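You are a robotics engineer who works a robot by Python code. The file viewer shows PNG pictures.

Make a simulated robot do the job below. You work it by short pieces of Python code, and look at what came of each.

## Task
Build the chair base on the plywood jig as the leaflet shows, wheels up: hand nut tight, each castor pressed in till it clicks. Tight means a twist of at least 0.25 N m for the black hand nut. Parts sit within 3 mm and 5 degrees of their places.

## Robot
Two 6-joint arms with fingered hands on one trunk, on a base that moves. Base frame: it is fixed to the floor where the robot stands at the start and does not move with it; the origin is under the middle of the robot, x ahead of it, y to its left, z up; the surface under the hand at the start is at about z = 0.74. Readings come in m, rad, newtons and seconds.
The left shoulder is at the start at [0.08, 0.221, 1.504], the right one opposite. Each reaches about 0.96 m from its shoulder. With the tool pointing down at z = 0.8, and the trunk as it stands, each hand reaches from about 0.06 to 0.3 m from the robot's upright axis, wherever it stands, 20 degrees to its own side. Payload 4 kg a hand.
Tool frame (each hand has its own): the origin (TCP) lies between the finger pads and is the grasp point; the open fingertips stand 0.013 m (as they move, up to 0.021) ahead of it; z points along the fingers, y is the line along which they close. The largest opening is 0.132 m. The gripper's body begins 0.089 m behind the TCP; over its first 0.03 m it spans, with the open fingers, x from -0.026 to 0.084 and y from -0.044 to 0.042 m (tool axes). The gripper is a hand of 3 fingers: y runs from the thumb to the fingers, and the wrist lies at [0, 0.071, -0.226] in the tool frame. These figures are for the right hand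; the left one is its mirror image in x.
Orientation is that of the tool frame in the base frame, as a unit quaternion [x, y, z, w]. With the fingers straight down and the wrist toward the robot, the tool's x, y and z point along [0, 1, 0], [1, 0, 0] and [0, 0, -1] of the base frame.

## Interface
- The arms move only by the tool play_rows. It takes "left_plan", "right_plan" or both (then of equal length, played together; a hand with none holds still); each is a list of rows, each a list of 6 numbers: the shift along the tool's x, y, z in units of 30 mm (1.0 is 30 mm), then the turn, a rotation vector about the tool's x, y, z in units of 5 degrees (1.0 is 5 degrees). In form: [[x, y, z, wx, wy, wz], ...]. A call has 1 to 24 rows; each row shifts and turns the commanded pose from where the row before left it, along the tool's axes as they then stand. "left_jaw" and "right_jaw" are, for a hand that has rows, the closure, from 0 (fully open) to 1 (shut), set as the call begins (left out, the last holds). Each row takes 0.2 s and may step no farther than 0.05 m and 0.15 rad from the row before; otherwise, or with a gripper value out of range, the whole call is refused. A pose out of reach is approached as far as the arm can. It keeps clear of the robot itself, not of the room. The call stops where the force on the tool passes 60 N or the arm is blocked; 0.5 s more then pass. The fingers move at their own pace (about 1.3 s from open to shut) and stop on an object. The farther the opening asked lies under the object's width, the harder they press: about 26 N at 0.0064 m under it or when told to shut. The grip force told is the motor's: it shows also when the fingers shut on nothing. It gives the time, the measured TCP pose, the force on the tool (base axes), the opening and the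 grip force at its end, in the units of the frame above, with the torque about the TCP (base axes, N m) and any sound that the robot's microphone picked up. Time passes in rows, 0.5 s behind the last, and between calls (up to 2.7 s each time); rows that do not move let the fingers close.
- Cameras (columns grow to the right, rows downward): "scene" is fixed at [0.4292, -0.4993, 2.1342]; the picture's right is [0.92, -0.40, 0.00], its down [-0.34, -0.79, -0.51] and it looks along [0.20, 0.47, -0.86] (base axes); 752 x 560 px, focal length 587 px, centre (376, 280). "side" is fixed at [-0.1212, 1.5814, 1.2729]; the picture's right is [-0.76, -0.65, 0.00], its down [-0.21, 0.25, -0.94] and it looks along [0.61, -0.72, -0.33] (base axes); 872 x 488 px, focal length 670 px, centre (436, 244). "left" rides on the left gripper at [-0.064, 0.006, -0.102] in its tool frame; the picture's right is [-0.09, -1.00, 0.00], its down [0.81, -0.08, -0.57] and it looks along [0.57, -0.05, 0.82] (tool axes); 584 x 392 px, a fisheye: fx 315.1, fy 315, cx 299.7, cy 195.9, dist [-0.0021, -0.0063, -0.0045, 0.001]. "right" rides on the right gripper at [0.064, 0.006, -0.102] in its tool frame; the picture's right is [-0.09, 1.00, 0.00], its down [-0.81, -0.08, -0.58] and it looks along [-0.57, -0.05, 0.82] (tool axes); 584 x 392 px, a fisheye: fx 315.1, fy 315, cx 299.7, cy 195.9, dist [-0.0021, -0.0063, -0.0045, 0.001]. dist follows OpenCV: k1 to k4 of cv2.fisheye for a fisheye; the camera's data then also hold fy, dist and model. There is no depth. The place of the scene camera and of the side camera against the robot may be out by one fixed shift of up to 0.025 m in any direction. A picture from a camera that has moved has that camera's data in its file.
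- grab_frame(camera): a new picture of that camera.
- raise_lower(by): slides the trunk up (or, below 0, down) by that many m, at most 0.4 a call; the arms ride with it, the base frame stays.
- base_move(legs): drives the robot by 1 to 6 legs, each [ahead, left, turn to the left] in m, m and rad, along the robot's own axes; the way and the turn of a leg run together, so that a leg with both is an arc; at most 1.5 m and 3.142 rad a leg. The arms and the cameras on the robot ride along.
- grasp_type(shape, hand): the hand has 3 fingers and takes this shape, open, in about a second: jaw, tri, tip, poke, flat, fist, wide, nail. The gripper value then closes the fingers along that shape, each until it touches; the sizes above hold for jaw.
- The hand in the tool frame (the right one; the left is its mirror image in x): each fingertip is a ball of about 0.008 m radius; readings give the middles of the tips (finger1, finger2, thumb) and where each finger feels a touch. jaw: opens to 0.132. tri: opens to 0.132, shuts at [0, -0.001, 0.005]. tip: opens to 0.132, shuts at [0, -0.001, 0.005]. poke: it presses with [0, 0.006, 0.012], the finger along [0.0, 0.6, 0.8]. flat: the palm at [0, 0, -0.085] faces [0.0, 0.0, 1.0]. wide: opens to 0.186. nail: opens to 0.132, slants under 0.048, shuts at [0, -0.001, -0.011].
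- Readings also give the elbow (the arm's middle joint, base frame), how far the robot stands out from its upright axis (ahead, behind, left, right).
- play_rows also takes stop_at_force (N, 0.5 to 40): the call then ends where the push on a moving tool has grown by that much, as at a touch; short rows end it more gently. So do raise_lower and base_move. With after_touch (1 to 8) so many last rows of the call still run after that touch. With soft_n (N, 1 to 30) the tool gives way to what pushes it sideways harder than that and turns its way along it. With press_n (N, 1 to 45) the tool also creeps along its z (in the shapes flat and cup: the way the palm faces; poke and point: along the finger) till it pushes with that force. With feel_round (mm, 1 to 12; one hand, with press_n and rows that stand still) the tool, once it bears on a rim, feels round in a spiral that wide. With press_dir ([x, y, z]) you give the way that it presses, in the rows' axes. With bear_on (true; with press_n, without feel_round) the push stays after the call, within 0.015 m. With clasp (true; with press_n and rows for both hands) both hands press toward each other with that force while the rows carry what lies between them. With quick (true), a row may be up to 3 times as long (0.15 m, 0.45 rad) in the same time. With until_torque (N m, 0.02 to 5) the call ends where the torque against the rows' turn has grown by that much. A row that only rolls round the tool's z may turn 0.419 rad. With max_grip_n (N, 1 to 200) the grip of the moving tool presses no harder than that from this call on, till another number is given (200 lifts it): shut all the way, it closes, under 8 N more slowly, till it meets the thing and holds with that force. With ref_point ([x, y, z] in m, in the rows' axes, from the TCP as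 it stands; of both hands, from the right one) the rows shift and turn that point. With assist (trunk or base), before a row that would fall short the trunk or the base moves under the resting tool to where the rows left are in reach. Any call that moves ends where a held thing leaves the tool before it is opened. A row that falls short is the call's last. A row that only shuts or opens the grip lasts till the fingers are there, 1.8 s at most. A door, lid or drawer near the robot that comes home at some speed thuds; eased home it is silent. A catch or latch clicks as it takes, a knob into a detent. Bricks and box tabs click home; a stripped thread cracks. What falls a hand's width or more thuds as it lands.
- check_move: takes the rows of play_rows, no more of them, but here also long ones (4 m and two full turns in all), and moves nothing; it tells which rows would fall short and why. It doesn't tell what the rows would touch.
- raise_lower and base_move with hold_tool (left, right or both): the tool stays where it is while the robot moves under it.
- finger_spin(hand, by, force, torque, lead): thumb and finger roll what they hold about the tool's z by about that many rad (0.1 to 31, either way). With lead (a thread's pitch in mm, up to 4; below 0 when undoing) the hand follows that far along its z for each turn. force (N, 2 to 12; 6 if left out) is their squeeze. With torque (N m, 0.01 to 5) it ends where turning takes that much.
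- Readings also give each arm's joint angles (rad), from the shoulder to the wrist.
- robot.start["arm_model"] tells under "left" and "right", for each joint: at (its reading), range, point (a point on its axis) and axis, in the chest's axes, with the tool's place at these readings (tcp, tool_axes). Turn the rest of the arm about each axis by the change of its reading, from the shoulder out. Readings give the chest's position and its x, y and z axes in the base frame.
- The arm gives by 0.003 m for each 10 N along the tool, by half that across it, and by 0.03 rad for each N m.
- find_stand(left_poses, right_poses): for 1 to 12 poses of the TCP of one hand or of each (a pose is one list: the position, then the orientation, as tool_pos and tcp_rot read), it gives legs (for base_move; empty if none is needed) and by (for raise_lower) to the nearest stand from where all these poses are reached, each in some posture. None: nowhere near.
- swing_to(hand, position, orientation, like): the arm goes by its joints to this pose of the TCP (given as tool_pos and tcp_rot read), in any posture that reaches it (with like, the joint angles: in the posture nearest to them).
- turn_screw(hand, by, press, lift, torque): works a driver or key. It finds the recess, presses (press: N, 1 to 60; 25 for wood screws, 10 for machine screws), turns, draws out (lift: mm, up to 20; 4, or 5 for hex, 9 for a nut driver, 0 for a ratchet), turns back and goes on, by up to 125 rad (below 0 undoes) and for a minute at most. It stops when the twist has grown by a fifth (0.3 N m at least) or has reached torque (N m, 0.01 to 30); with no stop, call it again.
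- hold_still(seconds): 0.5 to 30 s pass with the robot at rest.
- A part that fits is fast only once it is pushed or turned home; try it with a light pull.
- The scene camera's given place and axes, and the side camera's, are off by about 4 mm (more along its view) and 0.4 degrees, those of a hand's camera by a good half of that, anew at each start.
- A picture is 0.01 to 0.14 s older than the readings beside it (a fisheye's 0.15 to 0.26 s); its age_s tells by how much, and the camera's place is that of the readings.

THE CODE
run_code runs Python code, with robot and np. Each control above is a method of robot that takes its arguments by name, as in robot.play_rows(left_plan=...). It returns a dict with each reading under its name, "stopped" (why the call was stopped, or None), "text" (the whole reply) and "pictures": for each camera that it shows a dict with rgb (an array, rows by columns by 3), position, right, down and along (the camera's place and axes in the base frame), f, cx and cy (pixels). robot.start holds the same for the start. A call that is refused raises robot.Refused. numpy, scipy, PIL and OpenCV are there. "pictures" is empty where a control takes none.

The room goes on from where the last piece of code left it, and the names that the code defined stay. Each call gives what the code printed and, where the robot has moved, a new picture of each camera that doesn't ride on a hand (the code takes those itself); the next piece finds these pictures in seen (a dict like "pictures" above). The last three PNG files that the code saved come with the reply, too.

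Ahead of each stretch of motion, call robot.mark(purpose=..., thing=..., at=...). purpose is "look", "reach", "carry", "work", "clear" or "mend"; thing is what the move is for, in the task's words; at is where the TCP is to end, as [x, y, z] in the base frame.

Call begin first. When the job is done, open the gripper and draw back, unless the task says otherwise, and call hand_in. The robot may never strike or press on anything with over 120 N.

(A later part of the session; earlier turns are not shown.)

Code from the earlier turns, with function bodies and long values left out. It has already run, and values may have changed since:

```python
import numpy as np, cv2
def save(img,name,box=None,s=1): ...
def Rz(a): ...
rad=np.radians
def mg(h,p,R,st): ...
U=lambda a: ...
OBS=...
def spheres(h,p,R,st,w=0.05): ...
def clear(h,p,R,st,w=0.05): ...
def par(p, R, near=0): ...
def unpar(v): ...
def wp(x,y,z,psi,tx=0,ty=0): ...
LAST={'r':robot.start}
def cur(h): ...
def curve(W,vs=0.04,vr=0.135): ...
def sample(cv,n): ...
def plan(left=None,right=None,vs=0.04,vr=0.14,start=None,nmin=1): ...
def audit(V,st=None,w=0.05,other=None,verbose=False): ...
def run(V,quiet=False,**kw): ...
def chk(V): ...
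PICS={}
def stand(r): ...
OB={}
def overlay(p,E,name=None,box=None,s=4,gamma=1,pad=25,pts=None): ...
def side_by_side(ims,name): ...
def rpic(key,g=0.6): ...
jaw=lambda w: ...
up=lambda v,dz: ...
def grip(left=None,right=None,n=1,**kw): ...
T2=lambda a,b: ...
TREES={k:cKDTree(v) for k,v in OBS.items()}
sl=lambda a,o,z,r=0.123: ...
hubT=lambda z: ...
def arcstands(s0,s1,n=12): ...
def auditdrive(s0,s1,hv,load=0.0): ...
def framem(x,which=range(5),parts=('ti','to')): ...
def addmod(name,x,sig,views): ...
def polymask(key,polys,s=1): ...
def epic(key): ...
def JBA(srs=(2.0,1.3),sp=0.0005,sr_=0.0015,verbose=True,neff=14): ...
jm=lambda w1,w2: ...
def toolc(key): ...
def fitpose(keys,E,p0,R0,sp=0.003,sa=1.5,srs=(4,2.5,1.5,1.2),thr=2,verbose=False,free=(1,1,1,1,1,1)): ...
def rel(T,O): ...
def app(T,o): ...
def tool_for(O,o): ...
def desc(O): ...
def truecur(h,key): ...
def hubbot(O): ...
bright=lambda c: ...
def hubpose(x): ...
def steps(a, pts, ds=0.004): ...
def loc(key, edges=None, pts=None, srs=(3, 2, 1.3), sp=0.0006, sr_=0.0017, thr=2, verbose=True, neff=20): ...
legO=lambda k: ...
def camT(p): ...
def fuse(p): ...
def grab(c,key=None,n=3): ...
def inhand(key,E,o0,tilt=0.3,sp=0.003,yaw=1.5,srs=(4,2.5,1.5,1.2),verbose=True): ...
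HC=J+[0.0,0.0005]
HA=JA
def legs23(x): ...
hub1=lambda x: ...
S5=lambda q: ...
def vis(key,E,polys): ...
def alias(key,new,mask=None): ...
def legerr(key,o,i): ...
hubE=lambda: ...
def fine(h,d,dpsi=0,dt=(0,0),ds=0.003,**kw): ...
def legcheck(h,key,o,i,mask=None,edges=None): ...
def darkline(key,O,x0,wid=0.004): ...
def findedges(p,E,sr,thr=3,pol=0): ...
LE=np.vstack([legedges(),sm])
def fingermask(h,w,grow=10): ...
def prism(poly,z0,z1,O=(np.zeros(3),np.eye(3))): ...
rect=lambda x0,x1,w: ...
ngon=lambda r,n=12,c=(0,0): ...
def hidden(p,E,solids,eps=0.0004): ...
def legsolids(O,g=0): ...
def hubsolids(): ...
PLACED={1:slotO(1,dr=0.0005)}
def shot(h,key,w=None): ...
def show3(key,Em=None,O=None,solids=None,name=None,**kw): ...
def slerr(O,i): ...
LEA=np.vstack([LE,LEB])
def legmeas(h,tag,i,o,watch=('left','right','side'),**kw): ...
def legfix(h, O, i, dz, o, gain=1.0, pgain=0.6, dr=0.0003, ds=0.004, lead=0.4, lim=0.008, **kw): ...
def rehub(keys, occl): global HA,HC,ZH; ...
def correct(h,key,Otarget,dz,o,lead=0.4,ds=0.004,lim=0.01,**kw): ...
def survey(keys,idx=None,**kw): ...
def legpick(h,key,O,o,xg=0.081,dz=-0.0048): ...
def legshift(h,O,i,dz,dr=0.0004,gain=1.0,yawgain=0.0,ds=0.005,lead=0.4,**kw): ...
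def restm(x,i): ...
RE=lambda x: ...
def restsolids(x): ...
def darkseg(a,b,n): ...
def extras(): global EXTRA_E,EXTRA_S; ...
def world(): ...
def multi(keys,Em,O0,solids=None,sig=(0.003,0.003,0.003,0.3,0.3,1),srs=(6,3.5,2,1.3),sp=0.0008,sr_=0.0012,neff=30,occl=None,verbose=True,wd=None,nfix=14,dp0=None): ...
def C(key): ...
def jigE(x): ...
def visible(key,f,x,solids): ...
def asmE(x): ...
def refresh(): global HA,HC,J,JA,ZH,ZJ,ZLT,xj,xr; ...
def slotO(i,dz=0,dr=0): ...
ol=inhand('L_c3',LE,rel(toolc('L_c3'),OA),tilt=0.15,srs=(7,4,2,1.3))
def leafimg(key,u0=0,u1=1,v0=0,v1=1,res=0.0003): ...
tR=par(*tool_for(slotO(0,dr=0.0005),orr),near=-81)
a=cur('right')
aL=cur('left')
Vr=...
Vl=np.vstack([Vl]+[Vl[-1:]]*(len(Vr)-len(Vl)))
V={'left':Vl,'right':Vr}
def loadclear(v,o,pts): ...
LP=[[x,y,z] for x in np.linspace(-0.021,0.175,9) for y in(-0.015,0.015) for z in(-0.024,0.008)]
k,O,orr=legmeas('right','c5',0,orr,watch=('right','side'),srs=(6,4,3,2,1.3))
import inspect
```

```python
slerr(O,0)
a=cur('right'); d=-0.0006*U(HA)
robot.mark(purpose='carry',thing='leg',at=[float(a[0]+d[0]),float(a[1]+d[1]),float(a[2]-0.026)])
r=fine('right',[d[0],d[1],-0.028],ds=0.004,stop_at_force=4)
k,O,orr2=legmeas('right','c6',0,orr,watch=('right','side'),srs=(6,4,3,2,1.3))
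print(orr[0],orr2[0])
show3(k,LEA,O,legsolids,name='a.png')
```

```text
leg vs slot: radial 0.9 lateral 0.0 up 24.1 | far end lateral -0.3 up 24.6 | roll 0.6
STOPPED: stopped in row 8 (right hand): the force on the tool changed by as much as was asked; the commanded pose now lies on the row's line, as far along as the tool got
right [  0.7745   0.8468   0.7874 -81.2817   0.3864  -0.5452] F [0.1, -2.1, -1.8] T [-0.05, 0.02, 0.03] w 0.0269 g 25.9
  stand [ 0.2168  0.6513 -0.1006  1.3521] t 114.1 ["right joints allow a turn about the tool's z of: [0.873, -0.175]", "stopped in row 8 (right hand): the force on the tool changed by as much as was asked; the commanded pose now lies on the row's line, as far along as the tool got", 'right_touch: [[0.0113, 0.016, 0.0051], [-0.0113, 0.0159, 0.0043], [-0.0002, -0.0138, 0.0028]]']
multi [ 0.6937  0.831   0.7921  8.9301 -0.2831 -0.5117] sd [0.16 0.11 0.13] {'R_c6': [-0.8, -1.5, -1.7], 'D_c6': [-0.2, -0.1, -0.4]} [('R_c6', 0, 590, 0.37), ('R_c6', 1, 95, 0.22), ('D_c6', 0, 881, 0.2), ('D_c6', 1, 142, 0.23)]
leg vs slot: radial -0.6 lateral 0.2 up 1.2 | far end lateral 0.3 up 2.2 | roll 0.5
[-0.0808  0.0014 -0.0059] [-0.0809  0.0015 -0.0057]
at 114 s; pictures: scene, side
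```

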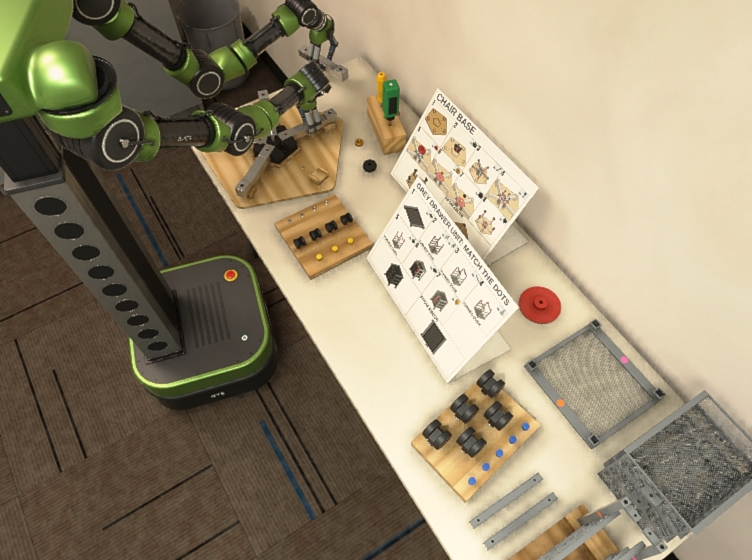

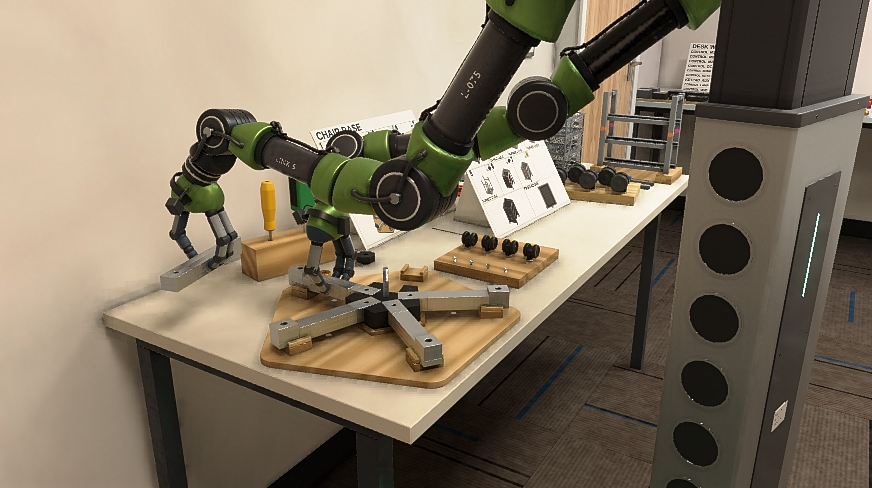

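```python
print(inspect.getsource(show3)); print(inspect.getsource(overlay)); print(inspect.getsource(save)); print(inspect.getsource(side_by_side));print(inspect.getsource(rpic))
im=show3(k,LEA,O,legsolids)
print(type(im))
save(rpic(k),'a.png',s=2) if not hasattr(rpic(k),'save') else rpic(k).save('a.png')
```

```text
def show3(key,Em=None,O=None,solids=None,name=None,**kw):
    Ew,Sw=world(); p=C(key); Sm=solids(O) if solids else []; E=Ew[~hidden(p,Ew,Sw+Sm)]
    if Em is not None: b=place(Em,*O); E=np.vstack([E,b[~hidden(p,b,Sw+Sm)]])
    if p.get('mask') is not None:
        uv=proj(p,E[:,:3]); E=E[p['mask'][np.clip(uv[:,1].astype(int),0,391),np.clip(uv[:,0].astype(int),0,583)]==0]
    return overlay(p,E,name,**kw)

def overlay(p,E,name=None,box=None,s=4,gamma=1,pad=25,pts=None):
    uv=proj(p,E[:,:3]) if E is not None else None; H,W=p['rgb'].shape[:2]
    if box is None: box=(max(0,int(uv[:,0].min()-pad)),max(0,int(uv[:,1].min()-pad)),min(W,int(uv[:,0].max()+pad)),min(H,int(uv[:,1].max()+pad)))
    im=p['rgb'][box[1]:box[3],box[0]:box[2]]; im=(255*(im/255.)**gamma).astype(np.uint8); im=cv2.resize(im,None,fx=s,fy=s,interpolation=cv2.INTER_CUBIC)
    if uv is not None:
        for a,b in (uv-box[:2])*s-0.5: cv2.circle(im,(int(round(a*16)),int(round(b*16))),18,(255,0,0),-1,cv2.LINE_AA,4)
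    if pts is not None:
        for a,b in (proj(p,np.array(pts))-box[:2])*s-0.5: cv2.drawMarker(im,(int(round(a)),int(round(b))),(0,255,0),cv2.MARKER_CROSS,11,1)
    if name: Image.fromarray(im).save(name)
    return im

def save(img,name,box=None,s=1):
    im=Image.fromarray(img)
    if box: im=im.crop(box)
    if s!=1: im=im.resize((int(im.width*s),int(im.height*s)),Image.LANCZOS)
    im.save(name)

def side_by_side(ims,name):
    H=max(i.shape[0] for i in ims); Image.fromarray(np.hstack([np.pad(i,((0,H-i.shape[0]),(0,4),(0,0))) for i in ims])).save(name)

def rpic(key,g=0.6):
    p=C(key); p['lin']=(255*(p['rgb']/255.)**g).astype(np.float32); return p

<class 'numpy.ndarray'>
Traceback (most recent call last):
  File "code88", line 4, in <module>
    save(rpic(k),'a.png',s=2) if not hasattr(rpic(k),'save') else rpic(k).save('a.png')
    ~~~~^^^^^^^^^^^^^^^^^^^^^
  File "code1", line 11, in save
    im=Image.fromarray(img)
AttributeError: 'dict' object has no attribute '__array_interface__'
at 114 s; pictures: none, as the robot has not moved
```

```python
show3(k,LEA,O,legsolids,name='a.png',box=(0,0,584,392),s=2,gamma=0.7)
```

```text
at 114 s; pictures: a.png
```

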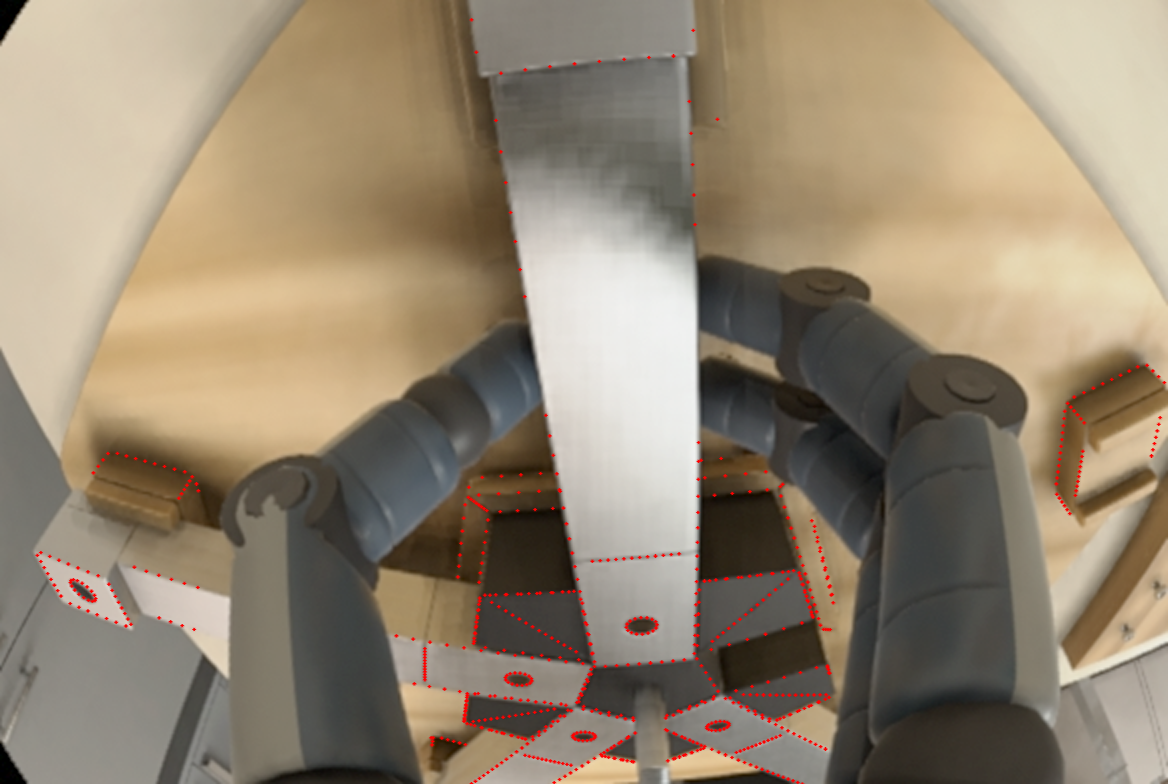

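```python
print(list(TREES), [ (k,len(v)) for k,v in OBS.items()])
O4=O
shot('left','L_d0'); 
ol2=inhand('L_d0',LEA,ol)
print(ol[0],ol2[0])
t=par(*tool_for(slotO(4,dr=0.0004),ol2),near=-154); print(t)
st=stand(LAST['r'])
aR=cur('right'); aL=cur('left')
rdy=wp(0.62,0.36,0.90,-110)
VR=plan(right=[up(aR,0.03),wp(0.765,0.80,0.895,-85),wp(0.70,0.55,0.91,-100),rdy])
audit(VR)
for rdy in [wp(0.62,0.36,0.90,-110),wp(0.66,0.40,0.90,-110),wp(0.70,0.45,0.90,-130)]:
    print(mg('right',*unpar(rdy),st),clear('right',*unpar(rdy),st))
```

```text
['leafD', 'leafC', 'green', 'yellow', 'holder', 'rack', 'basket', 'wall'] [('leafD', 2080), ('leafC', 2104), ('green', 536), ('yellow', 329), ('holder', 690), ('rack', 3979), ('basket', 4224), ('wall', 4017)]
in hand L_d0 [-82.5   0.7  -6.4] [ 0.44  0.02 -0.06] world [  0.8624   1.0949   0.8609 -64.8357  -0.5853  -0.1893]
[-0.0826  0.0012 -0.0068] [-0.0825  0.0007 -0.0064]
[   0.7099    0.7125    0.7844 -152.6576   -0.6099   -0.2413]
right: 17 rows, joint margin -0.02 (row 17, joint 4), max step 0.19, clear 0.127 yellow (row 2), end q [ 0.28  0.    2.14  0.8  -2.02  1.95]
   arm gap 0.060 (row 3)
-0.01688774918932623 (np.float64(0.17452101894535219), 'leafD')
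0.07330591491685623 (np.float64(0.14010959477508847), 'leafD')
0.3455024101399673 (np.float64(0.12469542935080904), 'leafD')
at 114 s; pictures: none, as the robot has not moved
```

```python
ol=ol2
rdy=wp(0.75,0.49,0.90,-135)
VR=plan(right=[up(aR,0.03),wp(0.765,0.79,0.895,-88),wp(0.755,0.62,0.905,-115),rdy])['right']
tl=t.copy(); tl[4:]=t[4:]*0.7
VL=plan(left=[wp(0.83,0.87,0.868,-153.5),wp(0.745,0.735,0.858,-153,*tl[4:]),up(tl,0.052),up(tl,0.036)],vs=0.035)['left']
dl=7
n=max(len(VR),len(VL)+dl)
pad=lambda V,pre,n:np.vstack([np.repeat(V[:1],pre,0),V,np.repeat(V[-1:],n-pre-len(V),0)])
V={'right':pad(VR,0,n),'left':pad(VL,dl,n)}
audit(V)
pts=np.array([[x,y,z] for x in (-0.014,0.05,0.1,0.15,0.175) for y in (-0.016,0.016) for z in (-0.024,0.008)])
loadclear(V['left'],ol,pts)
# leg to stud and to right hand
ds=[];dh=[]
for a,b in zip(V['left'],V['right']):
    Oo=app(unpar(a),ol); P=pts@Oo[1].T+Oo[0]
    ds.append(np.linalg.norm(P[:,:2]-HC,axis=1).min()); c,rr=spheres('right',*unpar(b),st); dh.append((np.linalg.norm(P[:,None]-c[None],axis=2)-rr).min())
print(np.round(ds,3),np.round(dh,3))
print(V['left'].round(3)[::2])
chk(V)
```

```text
right: 21 rows, joint margin 0.44 (row 9, joint 4), max step 0.20, clear 0.108 leafD (row 13), end q [-0.14  0.2   1.9   0.45 -1.55  2.51]
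left: 21 rows, joint margin 0.08 (row 0, joint 5), max step 0.08, clear 0.109 holder (row 12), end q [-0.4   0.01  1.9  -0.56 -1.49 -2.23]
   arm gap 0.062 (row 3)
load clear (np.float64(0.056322104537021134), 'holder')
[0.29  0.29  0.29  0.29  0.29  0.29  0.29  0.29  0.282 0.266 0.241 0.217 0.192 0.165 0.141 0.115 0.086 0.06  0.037 0.029 0.033 0.033] [0.095 0.099 0.112 0.145 0.173 0.195 0.22  0.248 0.268 0.278 0.281 0.285 0.281 0.263 0.232 0.202 0.172 0.145 0.123 0.113 0.116 0.121]
[[   0.899    1.021    0.855 -154.266    0.036   -0.158]
 [   0.899    1.021    0.855 -154.266    0.036   -0.158]
 [   0.899    1.021    0.855 -154.266    0.036   -0.158]
 [   0.899    1.021    0.855 -154.266    0.036   -0.158]
 [   0.895    1.011    0.857 -154.207    0.036   -0.137]
 [   0.874    0.959    0.863 -153.926    0.03    -0.055]
 [   0.846    0.901    0.867 -153.638    0.013   -0.007]
 [   0.816    0.844    0.868 -153.405   -0.045   -0.015]
 [   0.785    0.787    0.865 -153.243   -0.262   -0.101]
 [   0.747    0.737    0.858 -153.013   -0.427   -0.169]
 [   0.71     0.712    0.832 -152.658   -0.427   -0.169]]
every row is in reach
left fingertips at the last pose, as now bent (base frame): [[0.683, 0.714, 0.813], [0.694, 0.692, 0.813], [0.725, 0.722, 0.815]]
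right fingertips at the last pose, as now bent (base frame): [[0.743, 0.465, 0.894], [0.726, 0.482, 0.895], [0.764, 0.502, 0.896]]
at 114 s; pictures: scene, side
```

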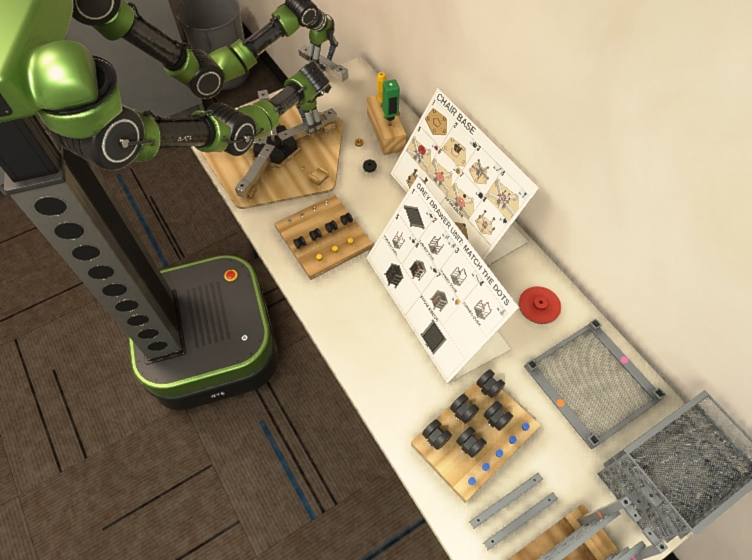

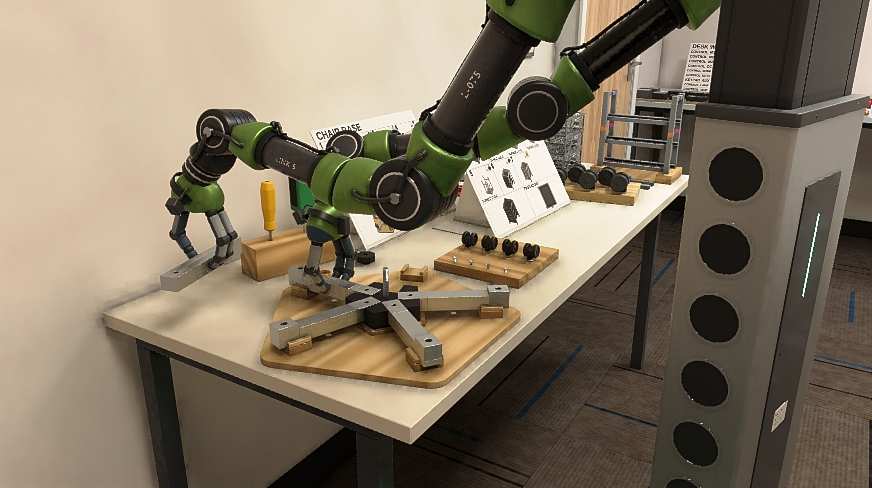

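```python
robot.mark(purpose='clear',thing='leg',at=[float(x) for x in rdy[:3]])
r=grip(right=jaw(0.05),n=1)
robot.mark(purpose='carry',thing='leg',at=[float(x) for x in tl[:3]])
r=run(V)
PLACED[0]=slotO(0,dr=-0.0005)
k,O,ol3=legmeas('left','d1',4,ol,watch=('left','right','side'))
print(ol[0],ol3[0])
show3(k,LEA,O,legsolids,name='a.png',box=(0,0,584,392),s=2,gamma=0.7)
show3('R_d1',LEA,O,legsolids,name='b.png',box=(0,0,584,392),s=2,gamma=0.7)
```

```text
right [  0.7729   0.8465   0.7887 -81.2817   0.3777  -0.431 ] F [0.2, 0.4, 0.2] T [0.01, 0.01, 0.03] w 0.0502 g 0.2
  stand [ 0.2163  0.6515 -0.1004  1.3522] t 115.3 ["right joints allow a turn about the tool's z of: [0.873, -0.175]"]
  tips [[0.0116, 0.0335, 0.0051], [-0.0122, 0.0331, 0.0056], [0.0002, -0.0334, 0.0037]]
right [   0.7508    0.4881    0.8999 -135.0282   -0.0801    0.4052] F [1.2, 0.5, -0.5] T [-0.02, -0.02, 0.01] w 0.0505 g 0.1
left [   0.7085    0.7097    0.8201 -152.832    -0.6087    0.1031] F [1.0, -0.5, -2.2] T [0.0, -0.02, -0.01] w 0.0258 g 26.3
  stand [ 0.2139  0.6483 -0.1006  1.3519] t 121.0 ["left joints allow a turn about the tool's z of: [0.698, -0.873]", "right joints allow a turn about the tool's z of: [0.524, -0.873]", 'left_touch: [[-0.0114, 0.015, 0.0047], [0.0125, 0.015, 0.0036], [0.0008, -0.0152, 0.0041]]']
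multi [  0.6706   0.7833   0.8262 -63.1157   0.5555   0.247 ] sd [0.12 0.11 0.21] {'L_d1': [-0.5, -0.5, -0.1], 'R_d1': [-0.3, -0.8, -0.6], 'D_d1': [-0.2, -0.1, -0.2]} [('L_d1', 0, 93, 0.27), ('L_d1', 1, 91, 0.22), ('R_d1', 0, 467, 0.3), ('R_d1', 1, 119, 0.35), ('D_d1', 0, 1021, 0.22), ('D_d1', 1, 160, 0.2)]
leg vs slot: radial 1.9 lateral -1.8 up 35.3 | far end lateral -1.8 up 35.2 | roll -0.6
[-0.0825  0.0007 -0.0064] [-0.0826 -0.0004 -0.0064]
at 121 s; pictures: scene, side, a.png, b.png
```

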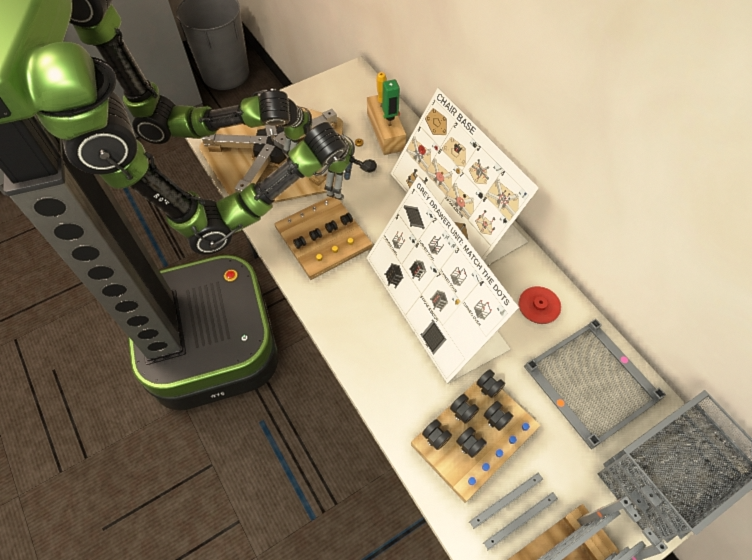

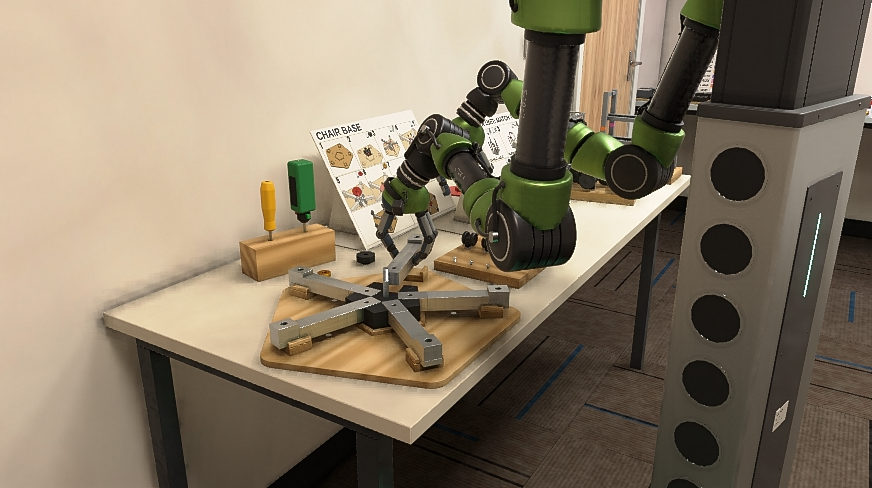

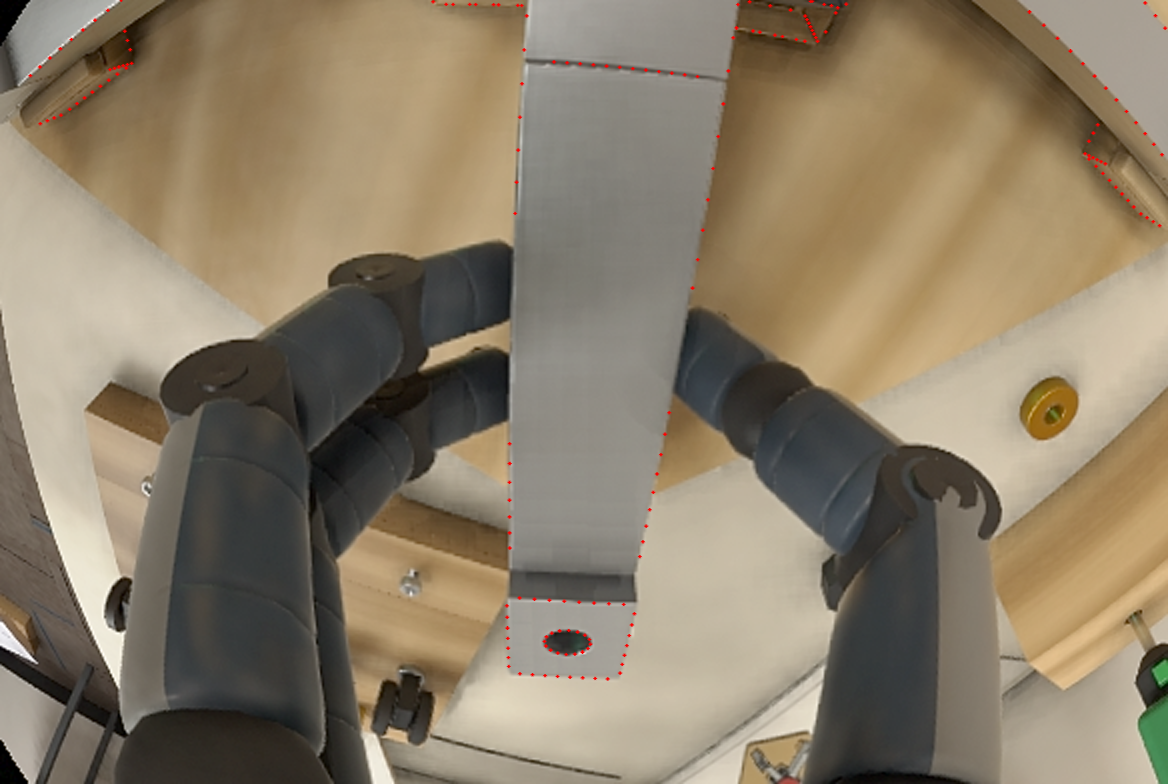

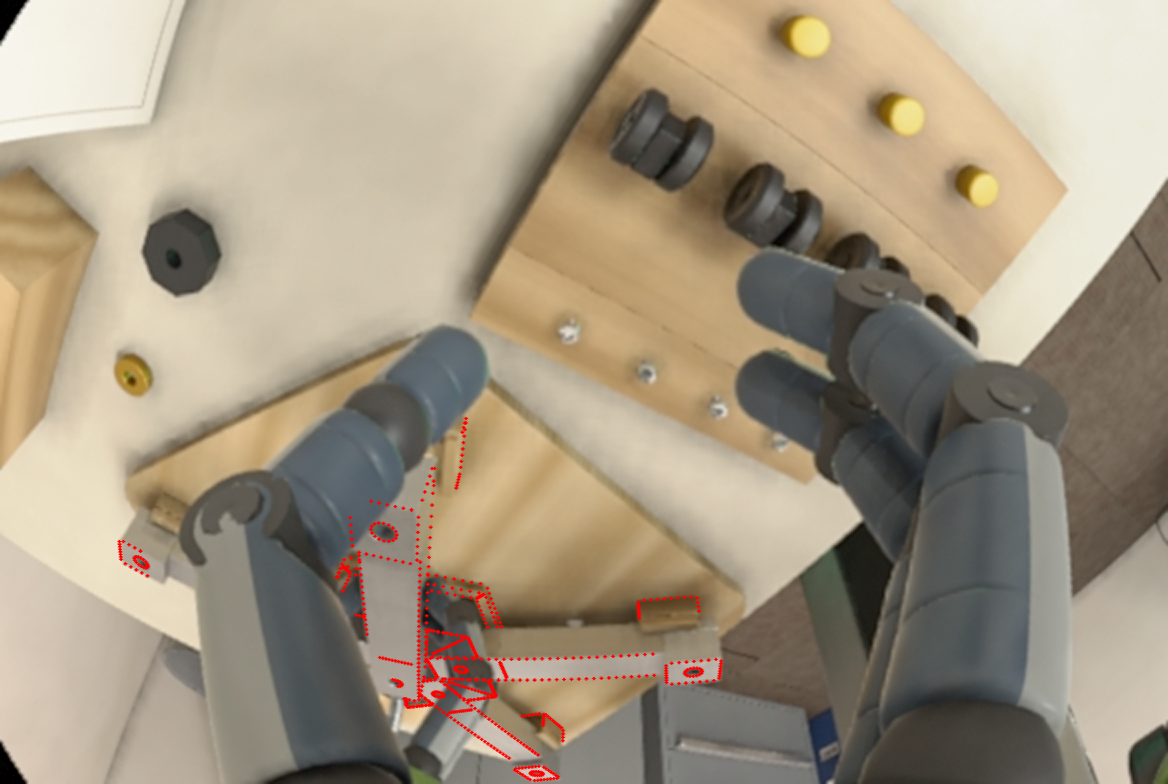

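```python
ol=ol3
r=legshift('left',O,4,0.0255,dr=0.0004)
k,O,ol3=legmeas('left','d2',4,ol,watch=('left','right','side'))
```

```text
shift [ 1.1  2.2 -9.8] -0.0
left [   0.7114    0.7132    0.8093 -152.832    -0.6087    0.1031] F [-0.3, 0.0, -1.8] T [-0.02, 0.04, 0.0] w 0.0258 g 26.3
  stand [ 0.2138  0.6483 -0.1006  1.3519] t 122.0 ["left joints allow a turn about the tool's z of: [0.698, -0.873]", 'left_touch: [[-0.0114, 0.0144, 0.0033], [0.0124, 0.0145, 0.0043], [0.0001, -0.0151, 0.004]]']
multi [  0.6723   0.7874   0.816  -63.1395   0.9005   0.4576] sd [0.11 0.1  0.2 ] {'L_d2': [-1.9, -0.6, 0.3], 'R_d2': [-0.3, -0.8, -0.6], 'D_d2': [-0.3, -0.1, 0.1]} [('L_d2', 0, 102, 0.24), ('L_d2', 1, 91, 0.2), ('R_d2', 0, 450, 0.31), ('R_d2', 1, 123, 0.28), ('D_d2', 0, 1009, 0.21), ('D_d2', 1, 164, 0.21)]
leg vs slot: radial -1.0 lateral 1.6 up 25.1 | far end lateral 1.5 up 25.1 | roll -1.0
at 122 s; pictures: scene, side
```

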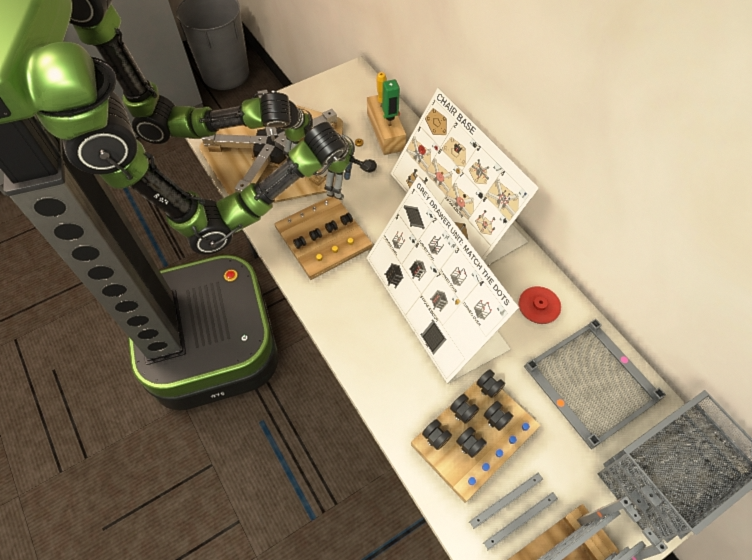

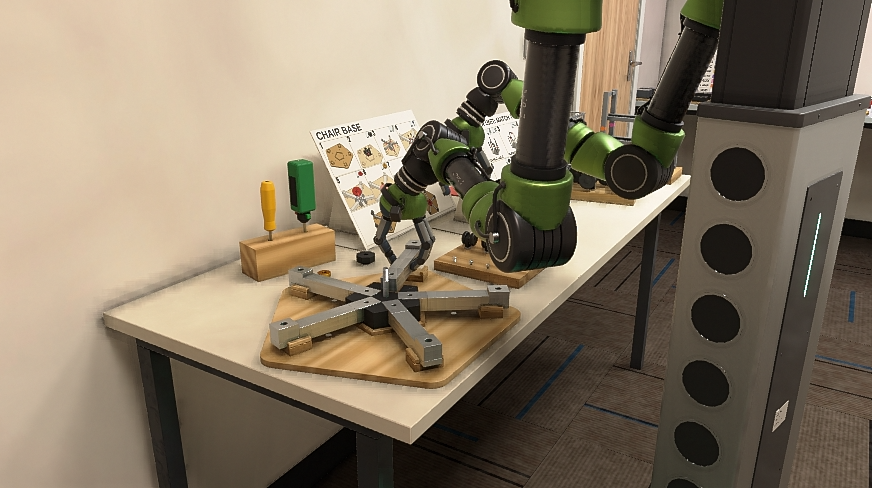

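```python
ol=ol3
r=legshift('left',O,4,0.0245,dr=0.0005,gain=0.65)
k,O,ol3=legmeas('left','d3',4,ol,watch=('left','right','side'))
```

```text
shift [-0.3 -1.2 -0.6] 0.0
left [   0.7102    0.7134    0.8085 -152.832    -0.6087    0.1031] F [0.2, -0.2, -3.0] T [0.0, -0.01, -0.02] w 0.0258 g 25.7
  stand [ 0.2138  0.6483 -0.1006  1.3519] t 122.6 ["left joints allow a turn about the tool's z of: [0.698, -0.873]", 'left_touch: [[-0.0112, 0.0154, 0.0033], [0.0123, 0.0145, 0.0042], [-0.0004, -0.0145, 0.0041]]']
multi [  0.6728   0.7868   0.8145 -63.1184   1.0721   0.5222] sd [0.11 0.1  0.2 ] {'L_d3': [-0.3, -0.7, -0.7], 'R_d3': [-0.3, -0.9, -0.6], 'D_d3': [-0.1, -0.0, -0.2]} [('L_d3', 0, 96, 0.24), ('L_d3', 1, 91, 0.19), ('R_d3', 0, 436, 0.3), ('R_d3', 1, 125, 0.29), ('D_d3', 0, 1012, 0.22), ('D_d3', 1, 162, 0.16)]
leg vs slot: radial -0.2 lateral 1.7 up 23.6 | far end lateral 1.8 up 23.5 | roll -1.2
at 123 s; pictures: scene, side
```

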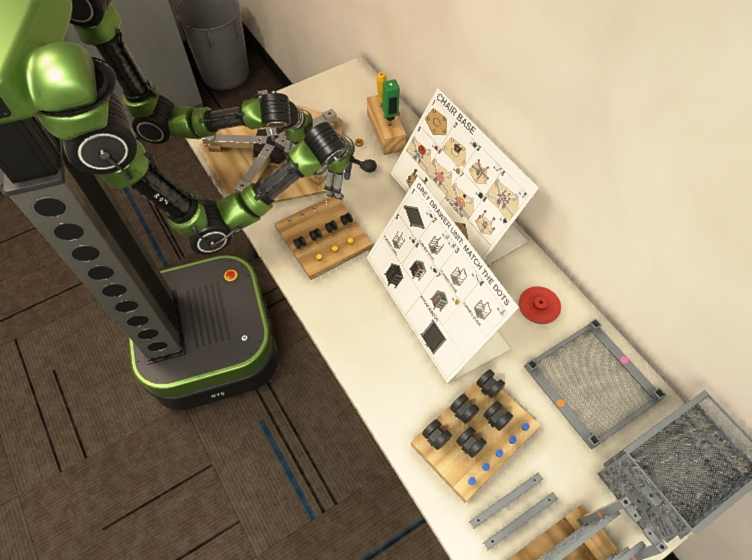

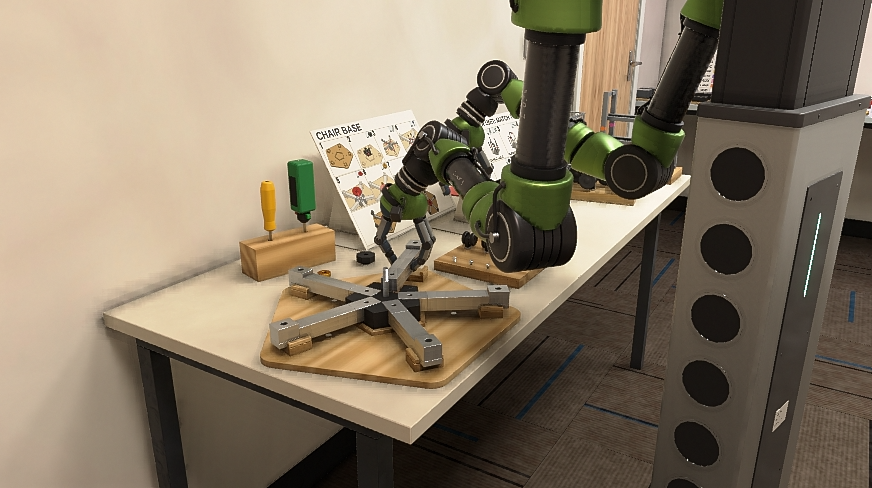

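```python
ol=ol3
r=legshift('left',O,4,0.0240,dr=0.0004,gain=0.75)
k,O,ol3=legmeas('left','d4',4,ol,watch=('left','right','side'))
```

```text
shift [-0.7 -0.9  0.4] -0.0
left [   0.7107    0.7133    0.8084 -152.832    -0.6087    0.1031] F [-0.6, -0.3, -2.2] T [-0.04, -0.01, 0.0] w 0.0258 g 26.1
  stand [ 0.2138  0.6483 -0.1006  1.3519] t 123.5 ["left joints allow a turn about the tool's z of: [0.698, -0.873]", 'left_touch: [[-0.0103, 0.0146, 0.0039], [0.0118, 0.0151, 0.004], [0.0001, -0.0159, 0.0042]]']
multi [  0.6713   0.787    0.8143 -63.1488   1.2214   0.5546] sd [0.11 0.1  0.2 ] {'L_d4': [-1.7, -0.5, -1.1], 'R_d4': [-0.4, -0.8, -0.6], 'D_d4': [-0.3, -0.2, -0.4]} [('L_d4', 0, 98, 0.23), ('L_d4', 1, 91, 0.2), ('R_d4', 0, 433, 0.31), ('R_d4', 1, 129, 0.29), ('D_d4', 0, 998, 0.24), ('D_d4', 1, 167, 0.23)]
leg vs slot: radial -1.0 lateral 0.5 up 23.4 | far end lateral 0.5 up 23.2 | roll -1.3
at 123 s; pictures: scene, side
```

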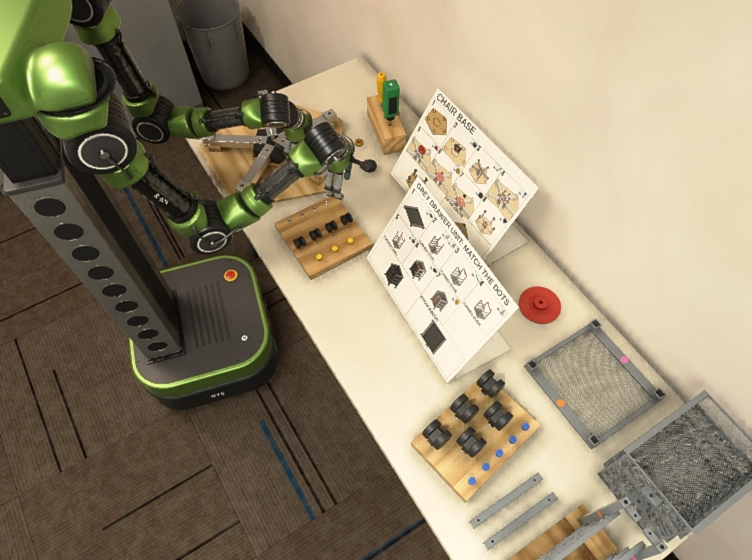

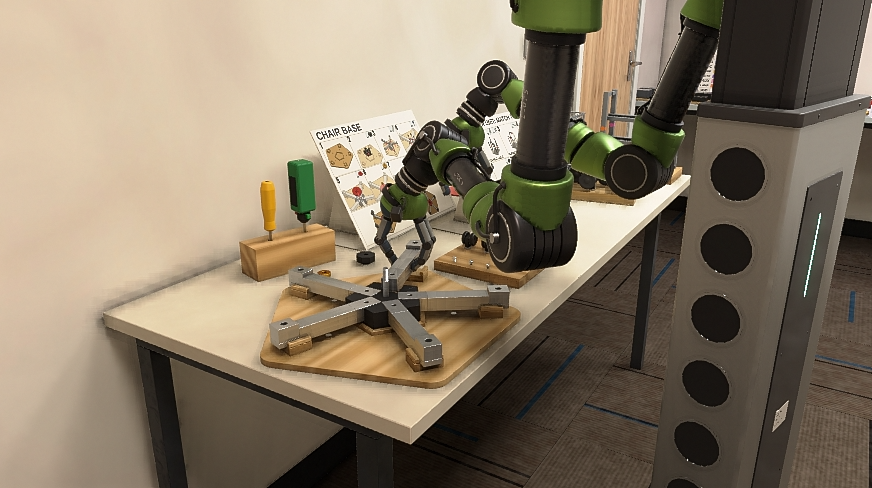

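```python
ol=ol3
a=cur('left'); d=0.0012*U(HA+288)
m=a+np.r_[d,-0.001,0,0,0]; b=a+np.r_[d,-0.027,0,0,0]
r=run({'left':steps(a,[m,b],0.004)},stop_at_force=4)
k,O,ol3=legmeas('left','d5',4,ol,watch=('left','right','side'))
```

```text
STOPPED: stopped in row 8 (left hand): the force on the tool changed by as much as was asked; the commanded pose now lies on the row's line, as far along as the tool got
left [   0.7084    0.7121    0.7846 -152.9297   -0.6083    0.1036] F [0.8, 0.1, -1.5] T [-0.01, 0.0, -0.06] w 0.0262 g 26.3
  stand [ 0.2138  0.6482 -0.1006  1.3519] t 126.0 ["left joints allow a turn about the tool's z of: [0.698, -1.047]", "stopped in row 8 (left hand): the force on the tool changed by as much as was asked; the commanded pose now lies on the row's line, as far along as the tool got", 'left_touch: [[-0.0112, 0.0159, 0.004], [0.0122, 0.0153, 0.0037], [0.0001, -0.0139, 0.0034]]']
multi [  0.6715   0.7859   0.791  -63.3645   0.9054   0.4624] sd [0.09 0.08 0.18] {'L_d5': [-0.0, -0.1, -0.6], 'R_d5': [-0.6, -0.3, -0.7], 'D_d5': [-0.0, 0.0, -0.1]} [('L_d5', 0, 79, 0.4), ('L_d5', 1, 91, 0.2), ('R_d5', 0, 451, 0.3), ('R_d5', 1, 116, 0.31), ('D_d5', 0, 987, 0.2), ('D_d5', 1, 135, 0.12)]
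leg vs slot: radial 0.0 lateral 0.2 up 0.1 | far end lateral -0.5 up 0.1 | roll -1.0
at 126 s; pictures: scene, side
```

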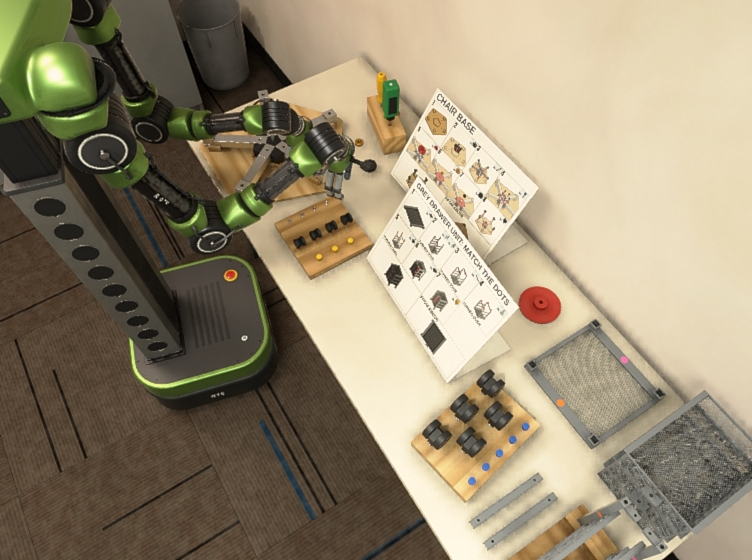

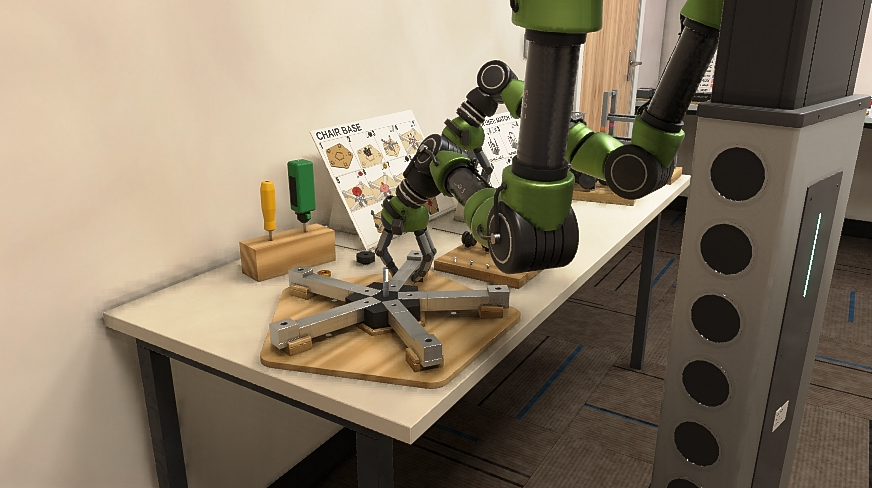

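```python
PLACED[4]=(np.r_[O[0][:2],ZLT],Rz(rad(desc(O)[3])))
grab('scene','S_e0',n=8); grab('side','D_e0',n=8)
print(list(PICS))
overlay(C('S_e0'),None,'a.png',box=(395,350,565,515),s=6,gamma=0.7)
overlay(C('D_e0'),None,'b.png',box=(530,140,700,225),s=7,gamma=0.7)
save(PICS['R0']['rgb'],'c.png',s=2)
print({k:v for k,v in OB.items() if k[0]=='Sa'})
```

```text
['L0', 'R0', 'Sa', 'Da', 'La', 'Ra', 'Lb', 'Rb', 'Lc', 'Rc', 'S0', 'D0', 'Ld', 'Rd', 'Le', 'Re', 'Lf', 'Rf', 'Lg', 'Rg', 'Sg', 'Dg', 'Lh', 'Rh', 'Dh', 'Sh', 'Lh2', 'Ri', 'Di', 'Li', 'Li2', 'Rj', 'Dj', 'Lg2', 'Lk', 'Rk', 'Dk', 'Sk', 'Lk2', 'Ll', 'Rl', 'Rm', 'Ll2', 'Ln', 'Lo', 'Lp', 'Lp_', 'Lq', 'Lq_', 'Dq', 'Lr', 'Rr', 'Dr', 'L_s', 'R_s', 'D_s', 'L_t', 'R_t', 'D_t', 'L_u', 'R_u', 'D_u', 'L_v', 'R_v', 'D_v', 'L_w', 'R_w', 'D_w', 'L_x', 'R_x', 'D_x', 'L_y', 'R_y', 'D_y', 'L_z', 'R_z', 'D_z', 'S_z', 'R_a1', 'L_a1', 'R_a2', 'R_a3', 'L_a3', 'D_a3', 'L_a4', 'R_a4', 'D_a4', 'L_a5', 'R_a5', 'D_a5', 'R_a6', 'D_a6', 'L_a7', 'R_a7', 'D_a7', 'L_a8', 'R_a8', 'D_a8', 'L_a9', 'R_a9', 'D_a9', 'L_b1', 'R_b1', 'D_b1', 'L_b2', 'L_b3', 'L_b4', 'R_b4', 'D_b4', 'S_b4', 'R_c0', 'L_c0', 'R_c1', 'L_c1', 'R_c2', 'L_c2', 'R_c3', 'L_c3', 'R_c4', 'D_c4', 'R_c5', 'D_c5', 'R_c6', 'D_c6', 'L_d0', 'L_d1', 'R_d1', 'D_d1', 'L_d2', 'R_d2', 'D_d2', 'L_d3', 'R_d3', 'D_d3', 'L_d4', 'R_d4', 'D_d4', 'L_d5', 'R_d5', 'D_d5', 'S_e0', 'D_e0']
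{('Sa', '1i'): (np.float64(331.5117779996676), np.float64(333.52125896355375)), ('Sa', '2i'): (np.float64(357.675682964663), np.float64(331.9125183989908)), ('Sa', '3o'): (np.float64(350.6091107691792), np.float64(276.6357154748806)), ('Sa', '3i'): (np.float64(380.4930335483737), np.float64(323.33138135587893)), ('Sa', 'p0'): (np.float64(472.14215996534614), np.float64(481.10433992761386)), ('Sa', 'p1'): (np.float64(486.0268750027482), np.float64(466.9596982061379)), ('Sa', 'p2'): (np.float64(499.5399024537644), np.float64(453.1406095691678)), ('Sa', 'p3'): (np.float64(512.854173104883), np.float64(439.7132574946129)), ('Sa', 'p4'): (np.float64(525.7608196816332), np.float64(426.5235571872471)), ('Sa', 'stud'): (399.4, 357.6)}
at 126 s; pictures: a.png, b.png, c.png
```

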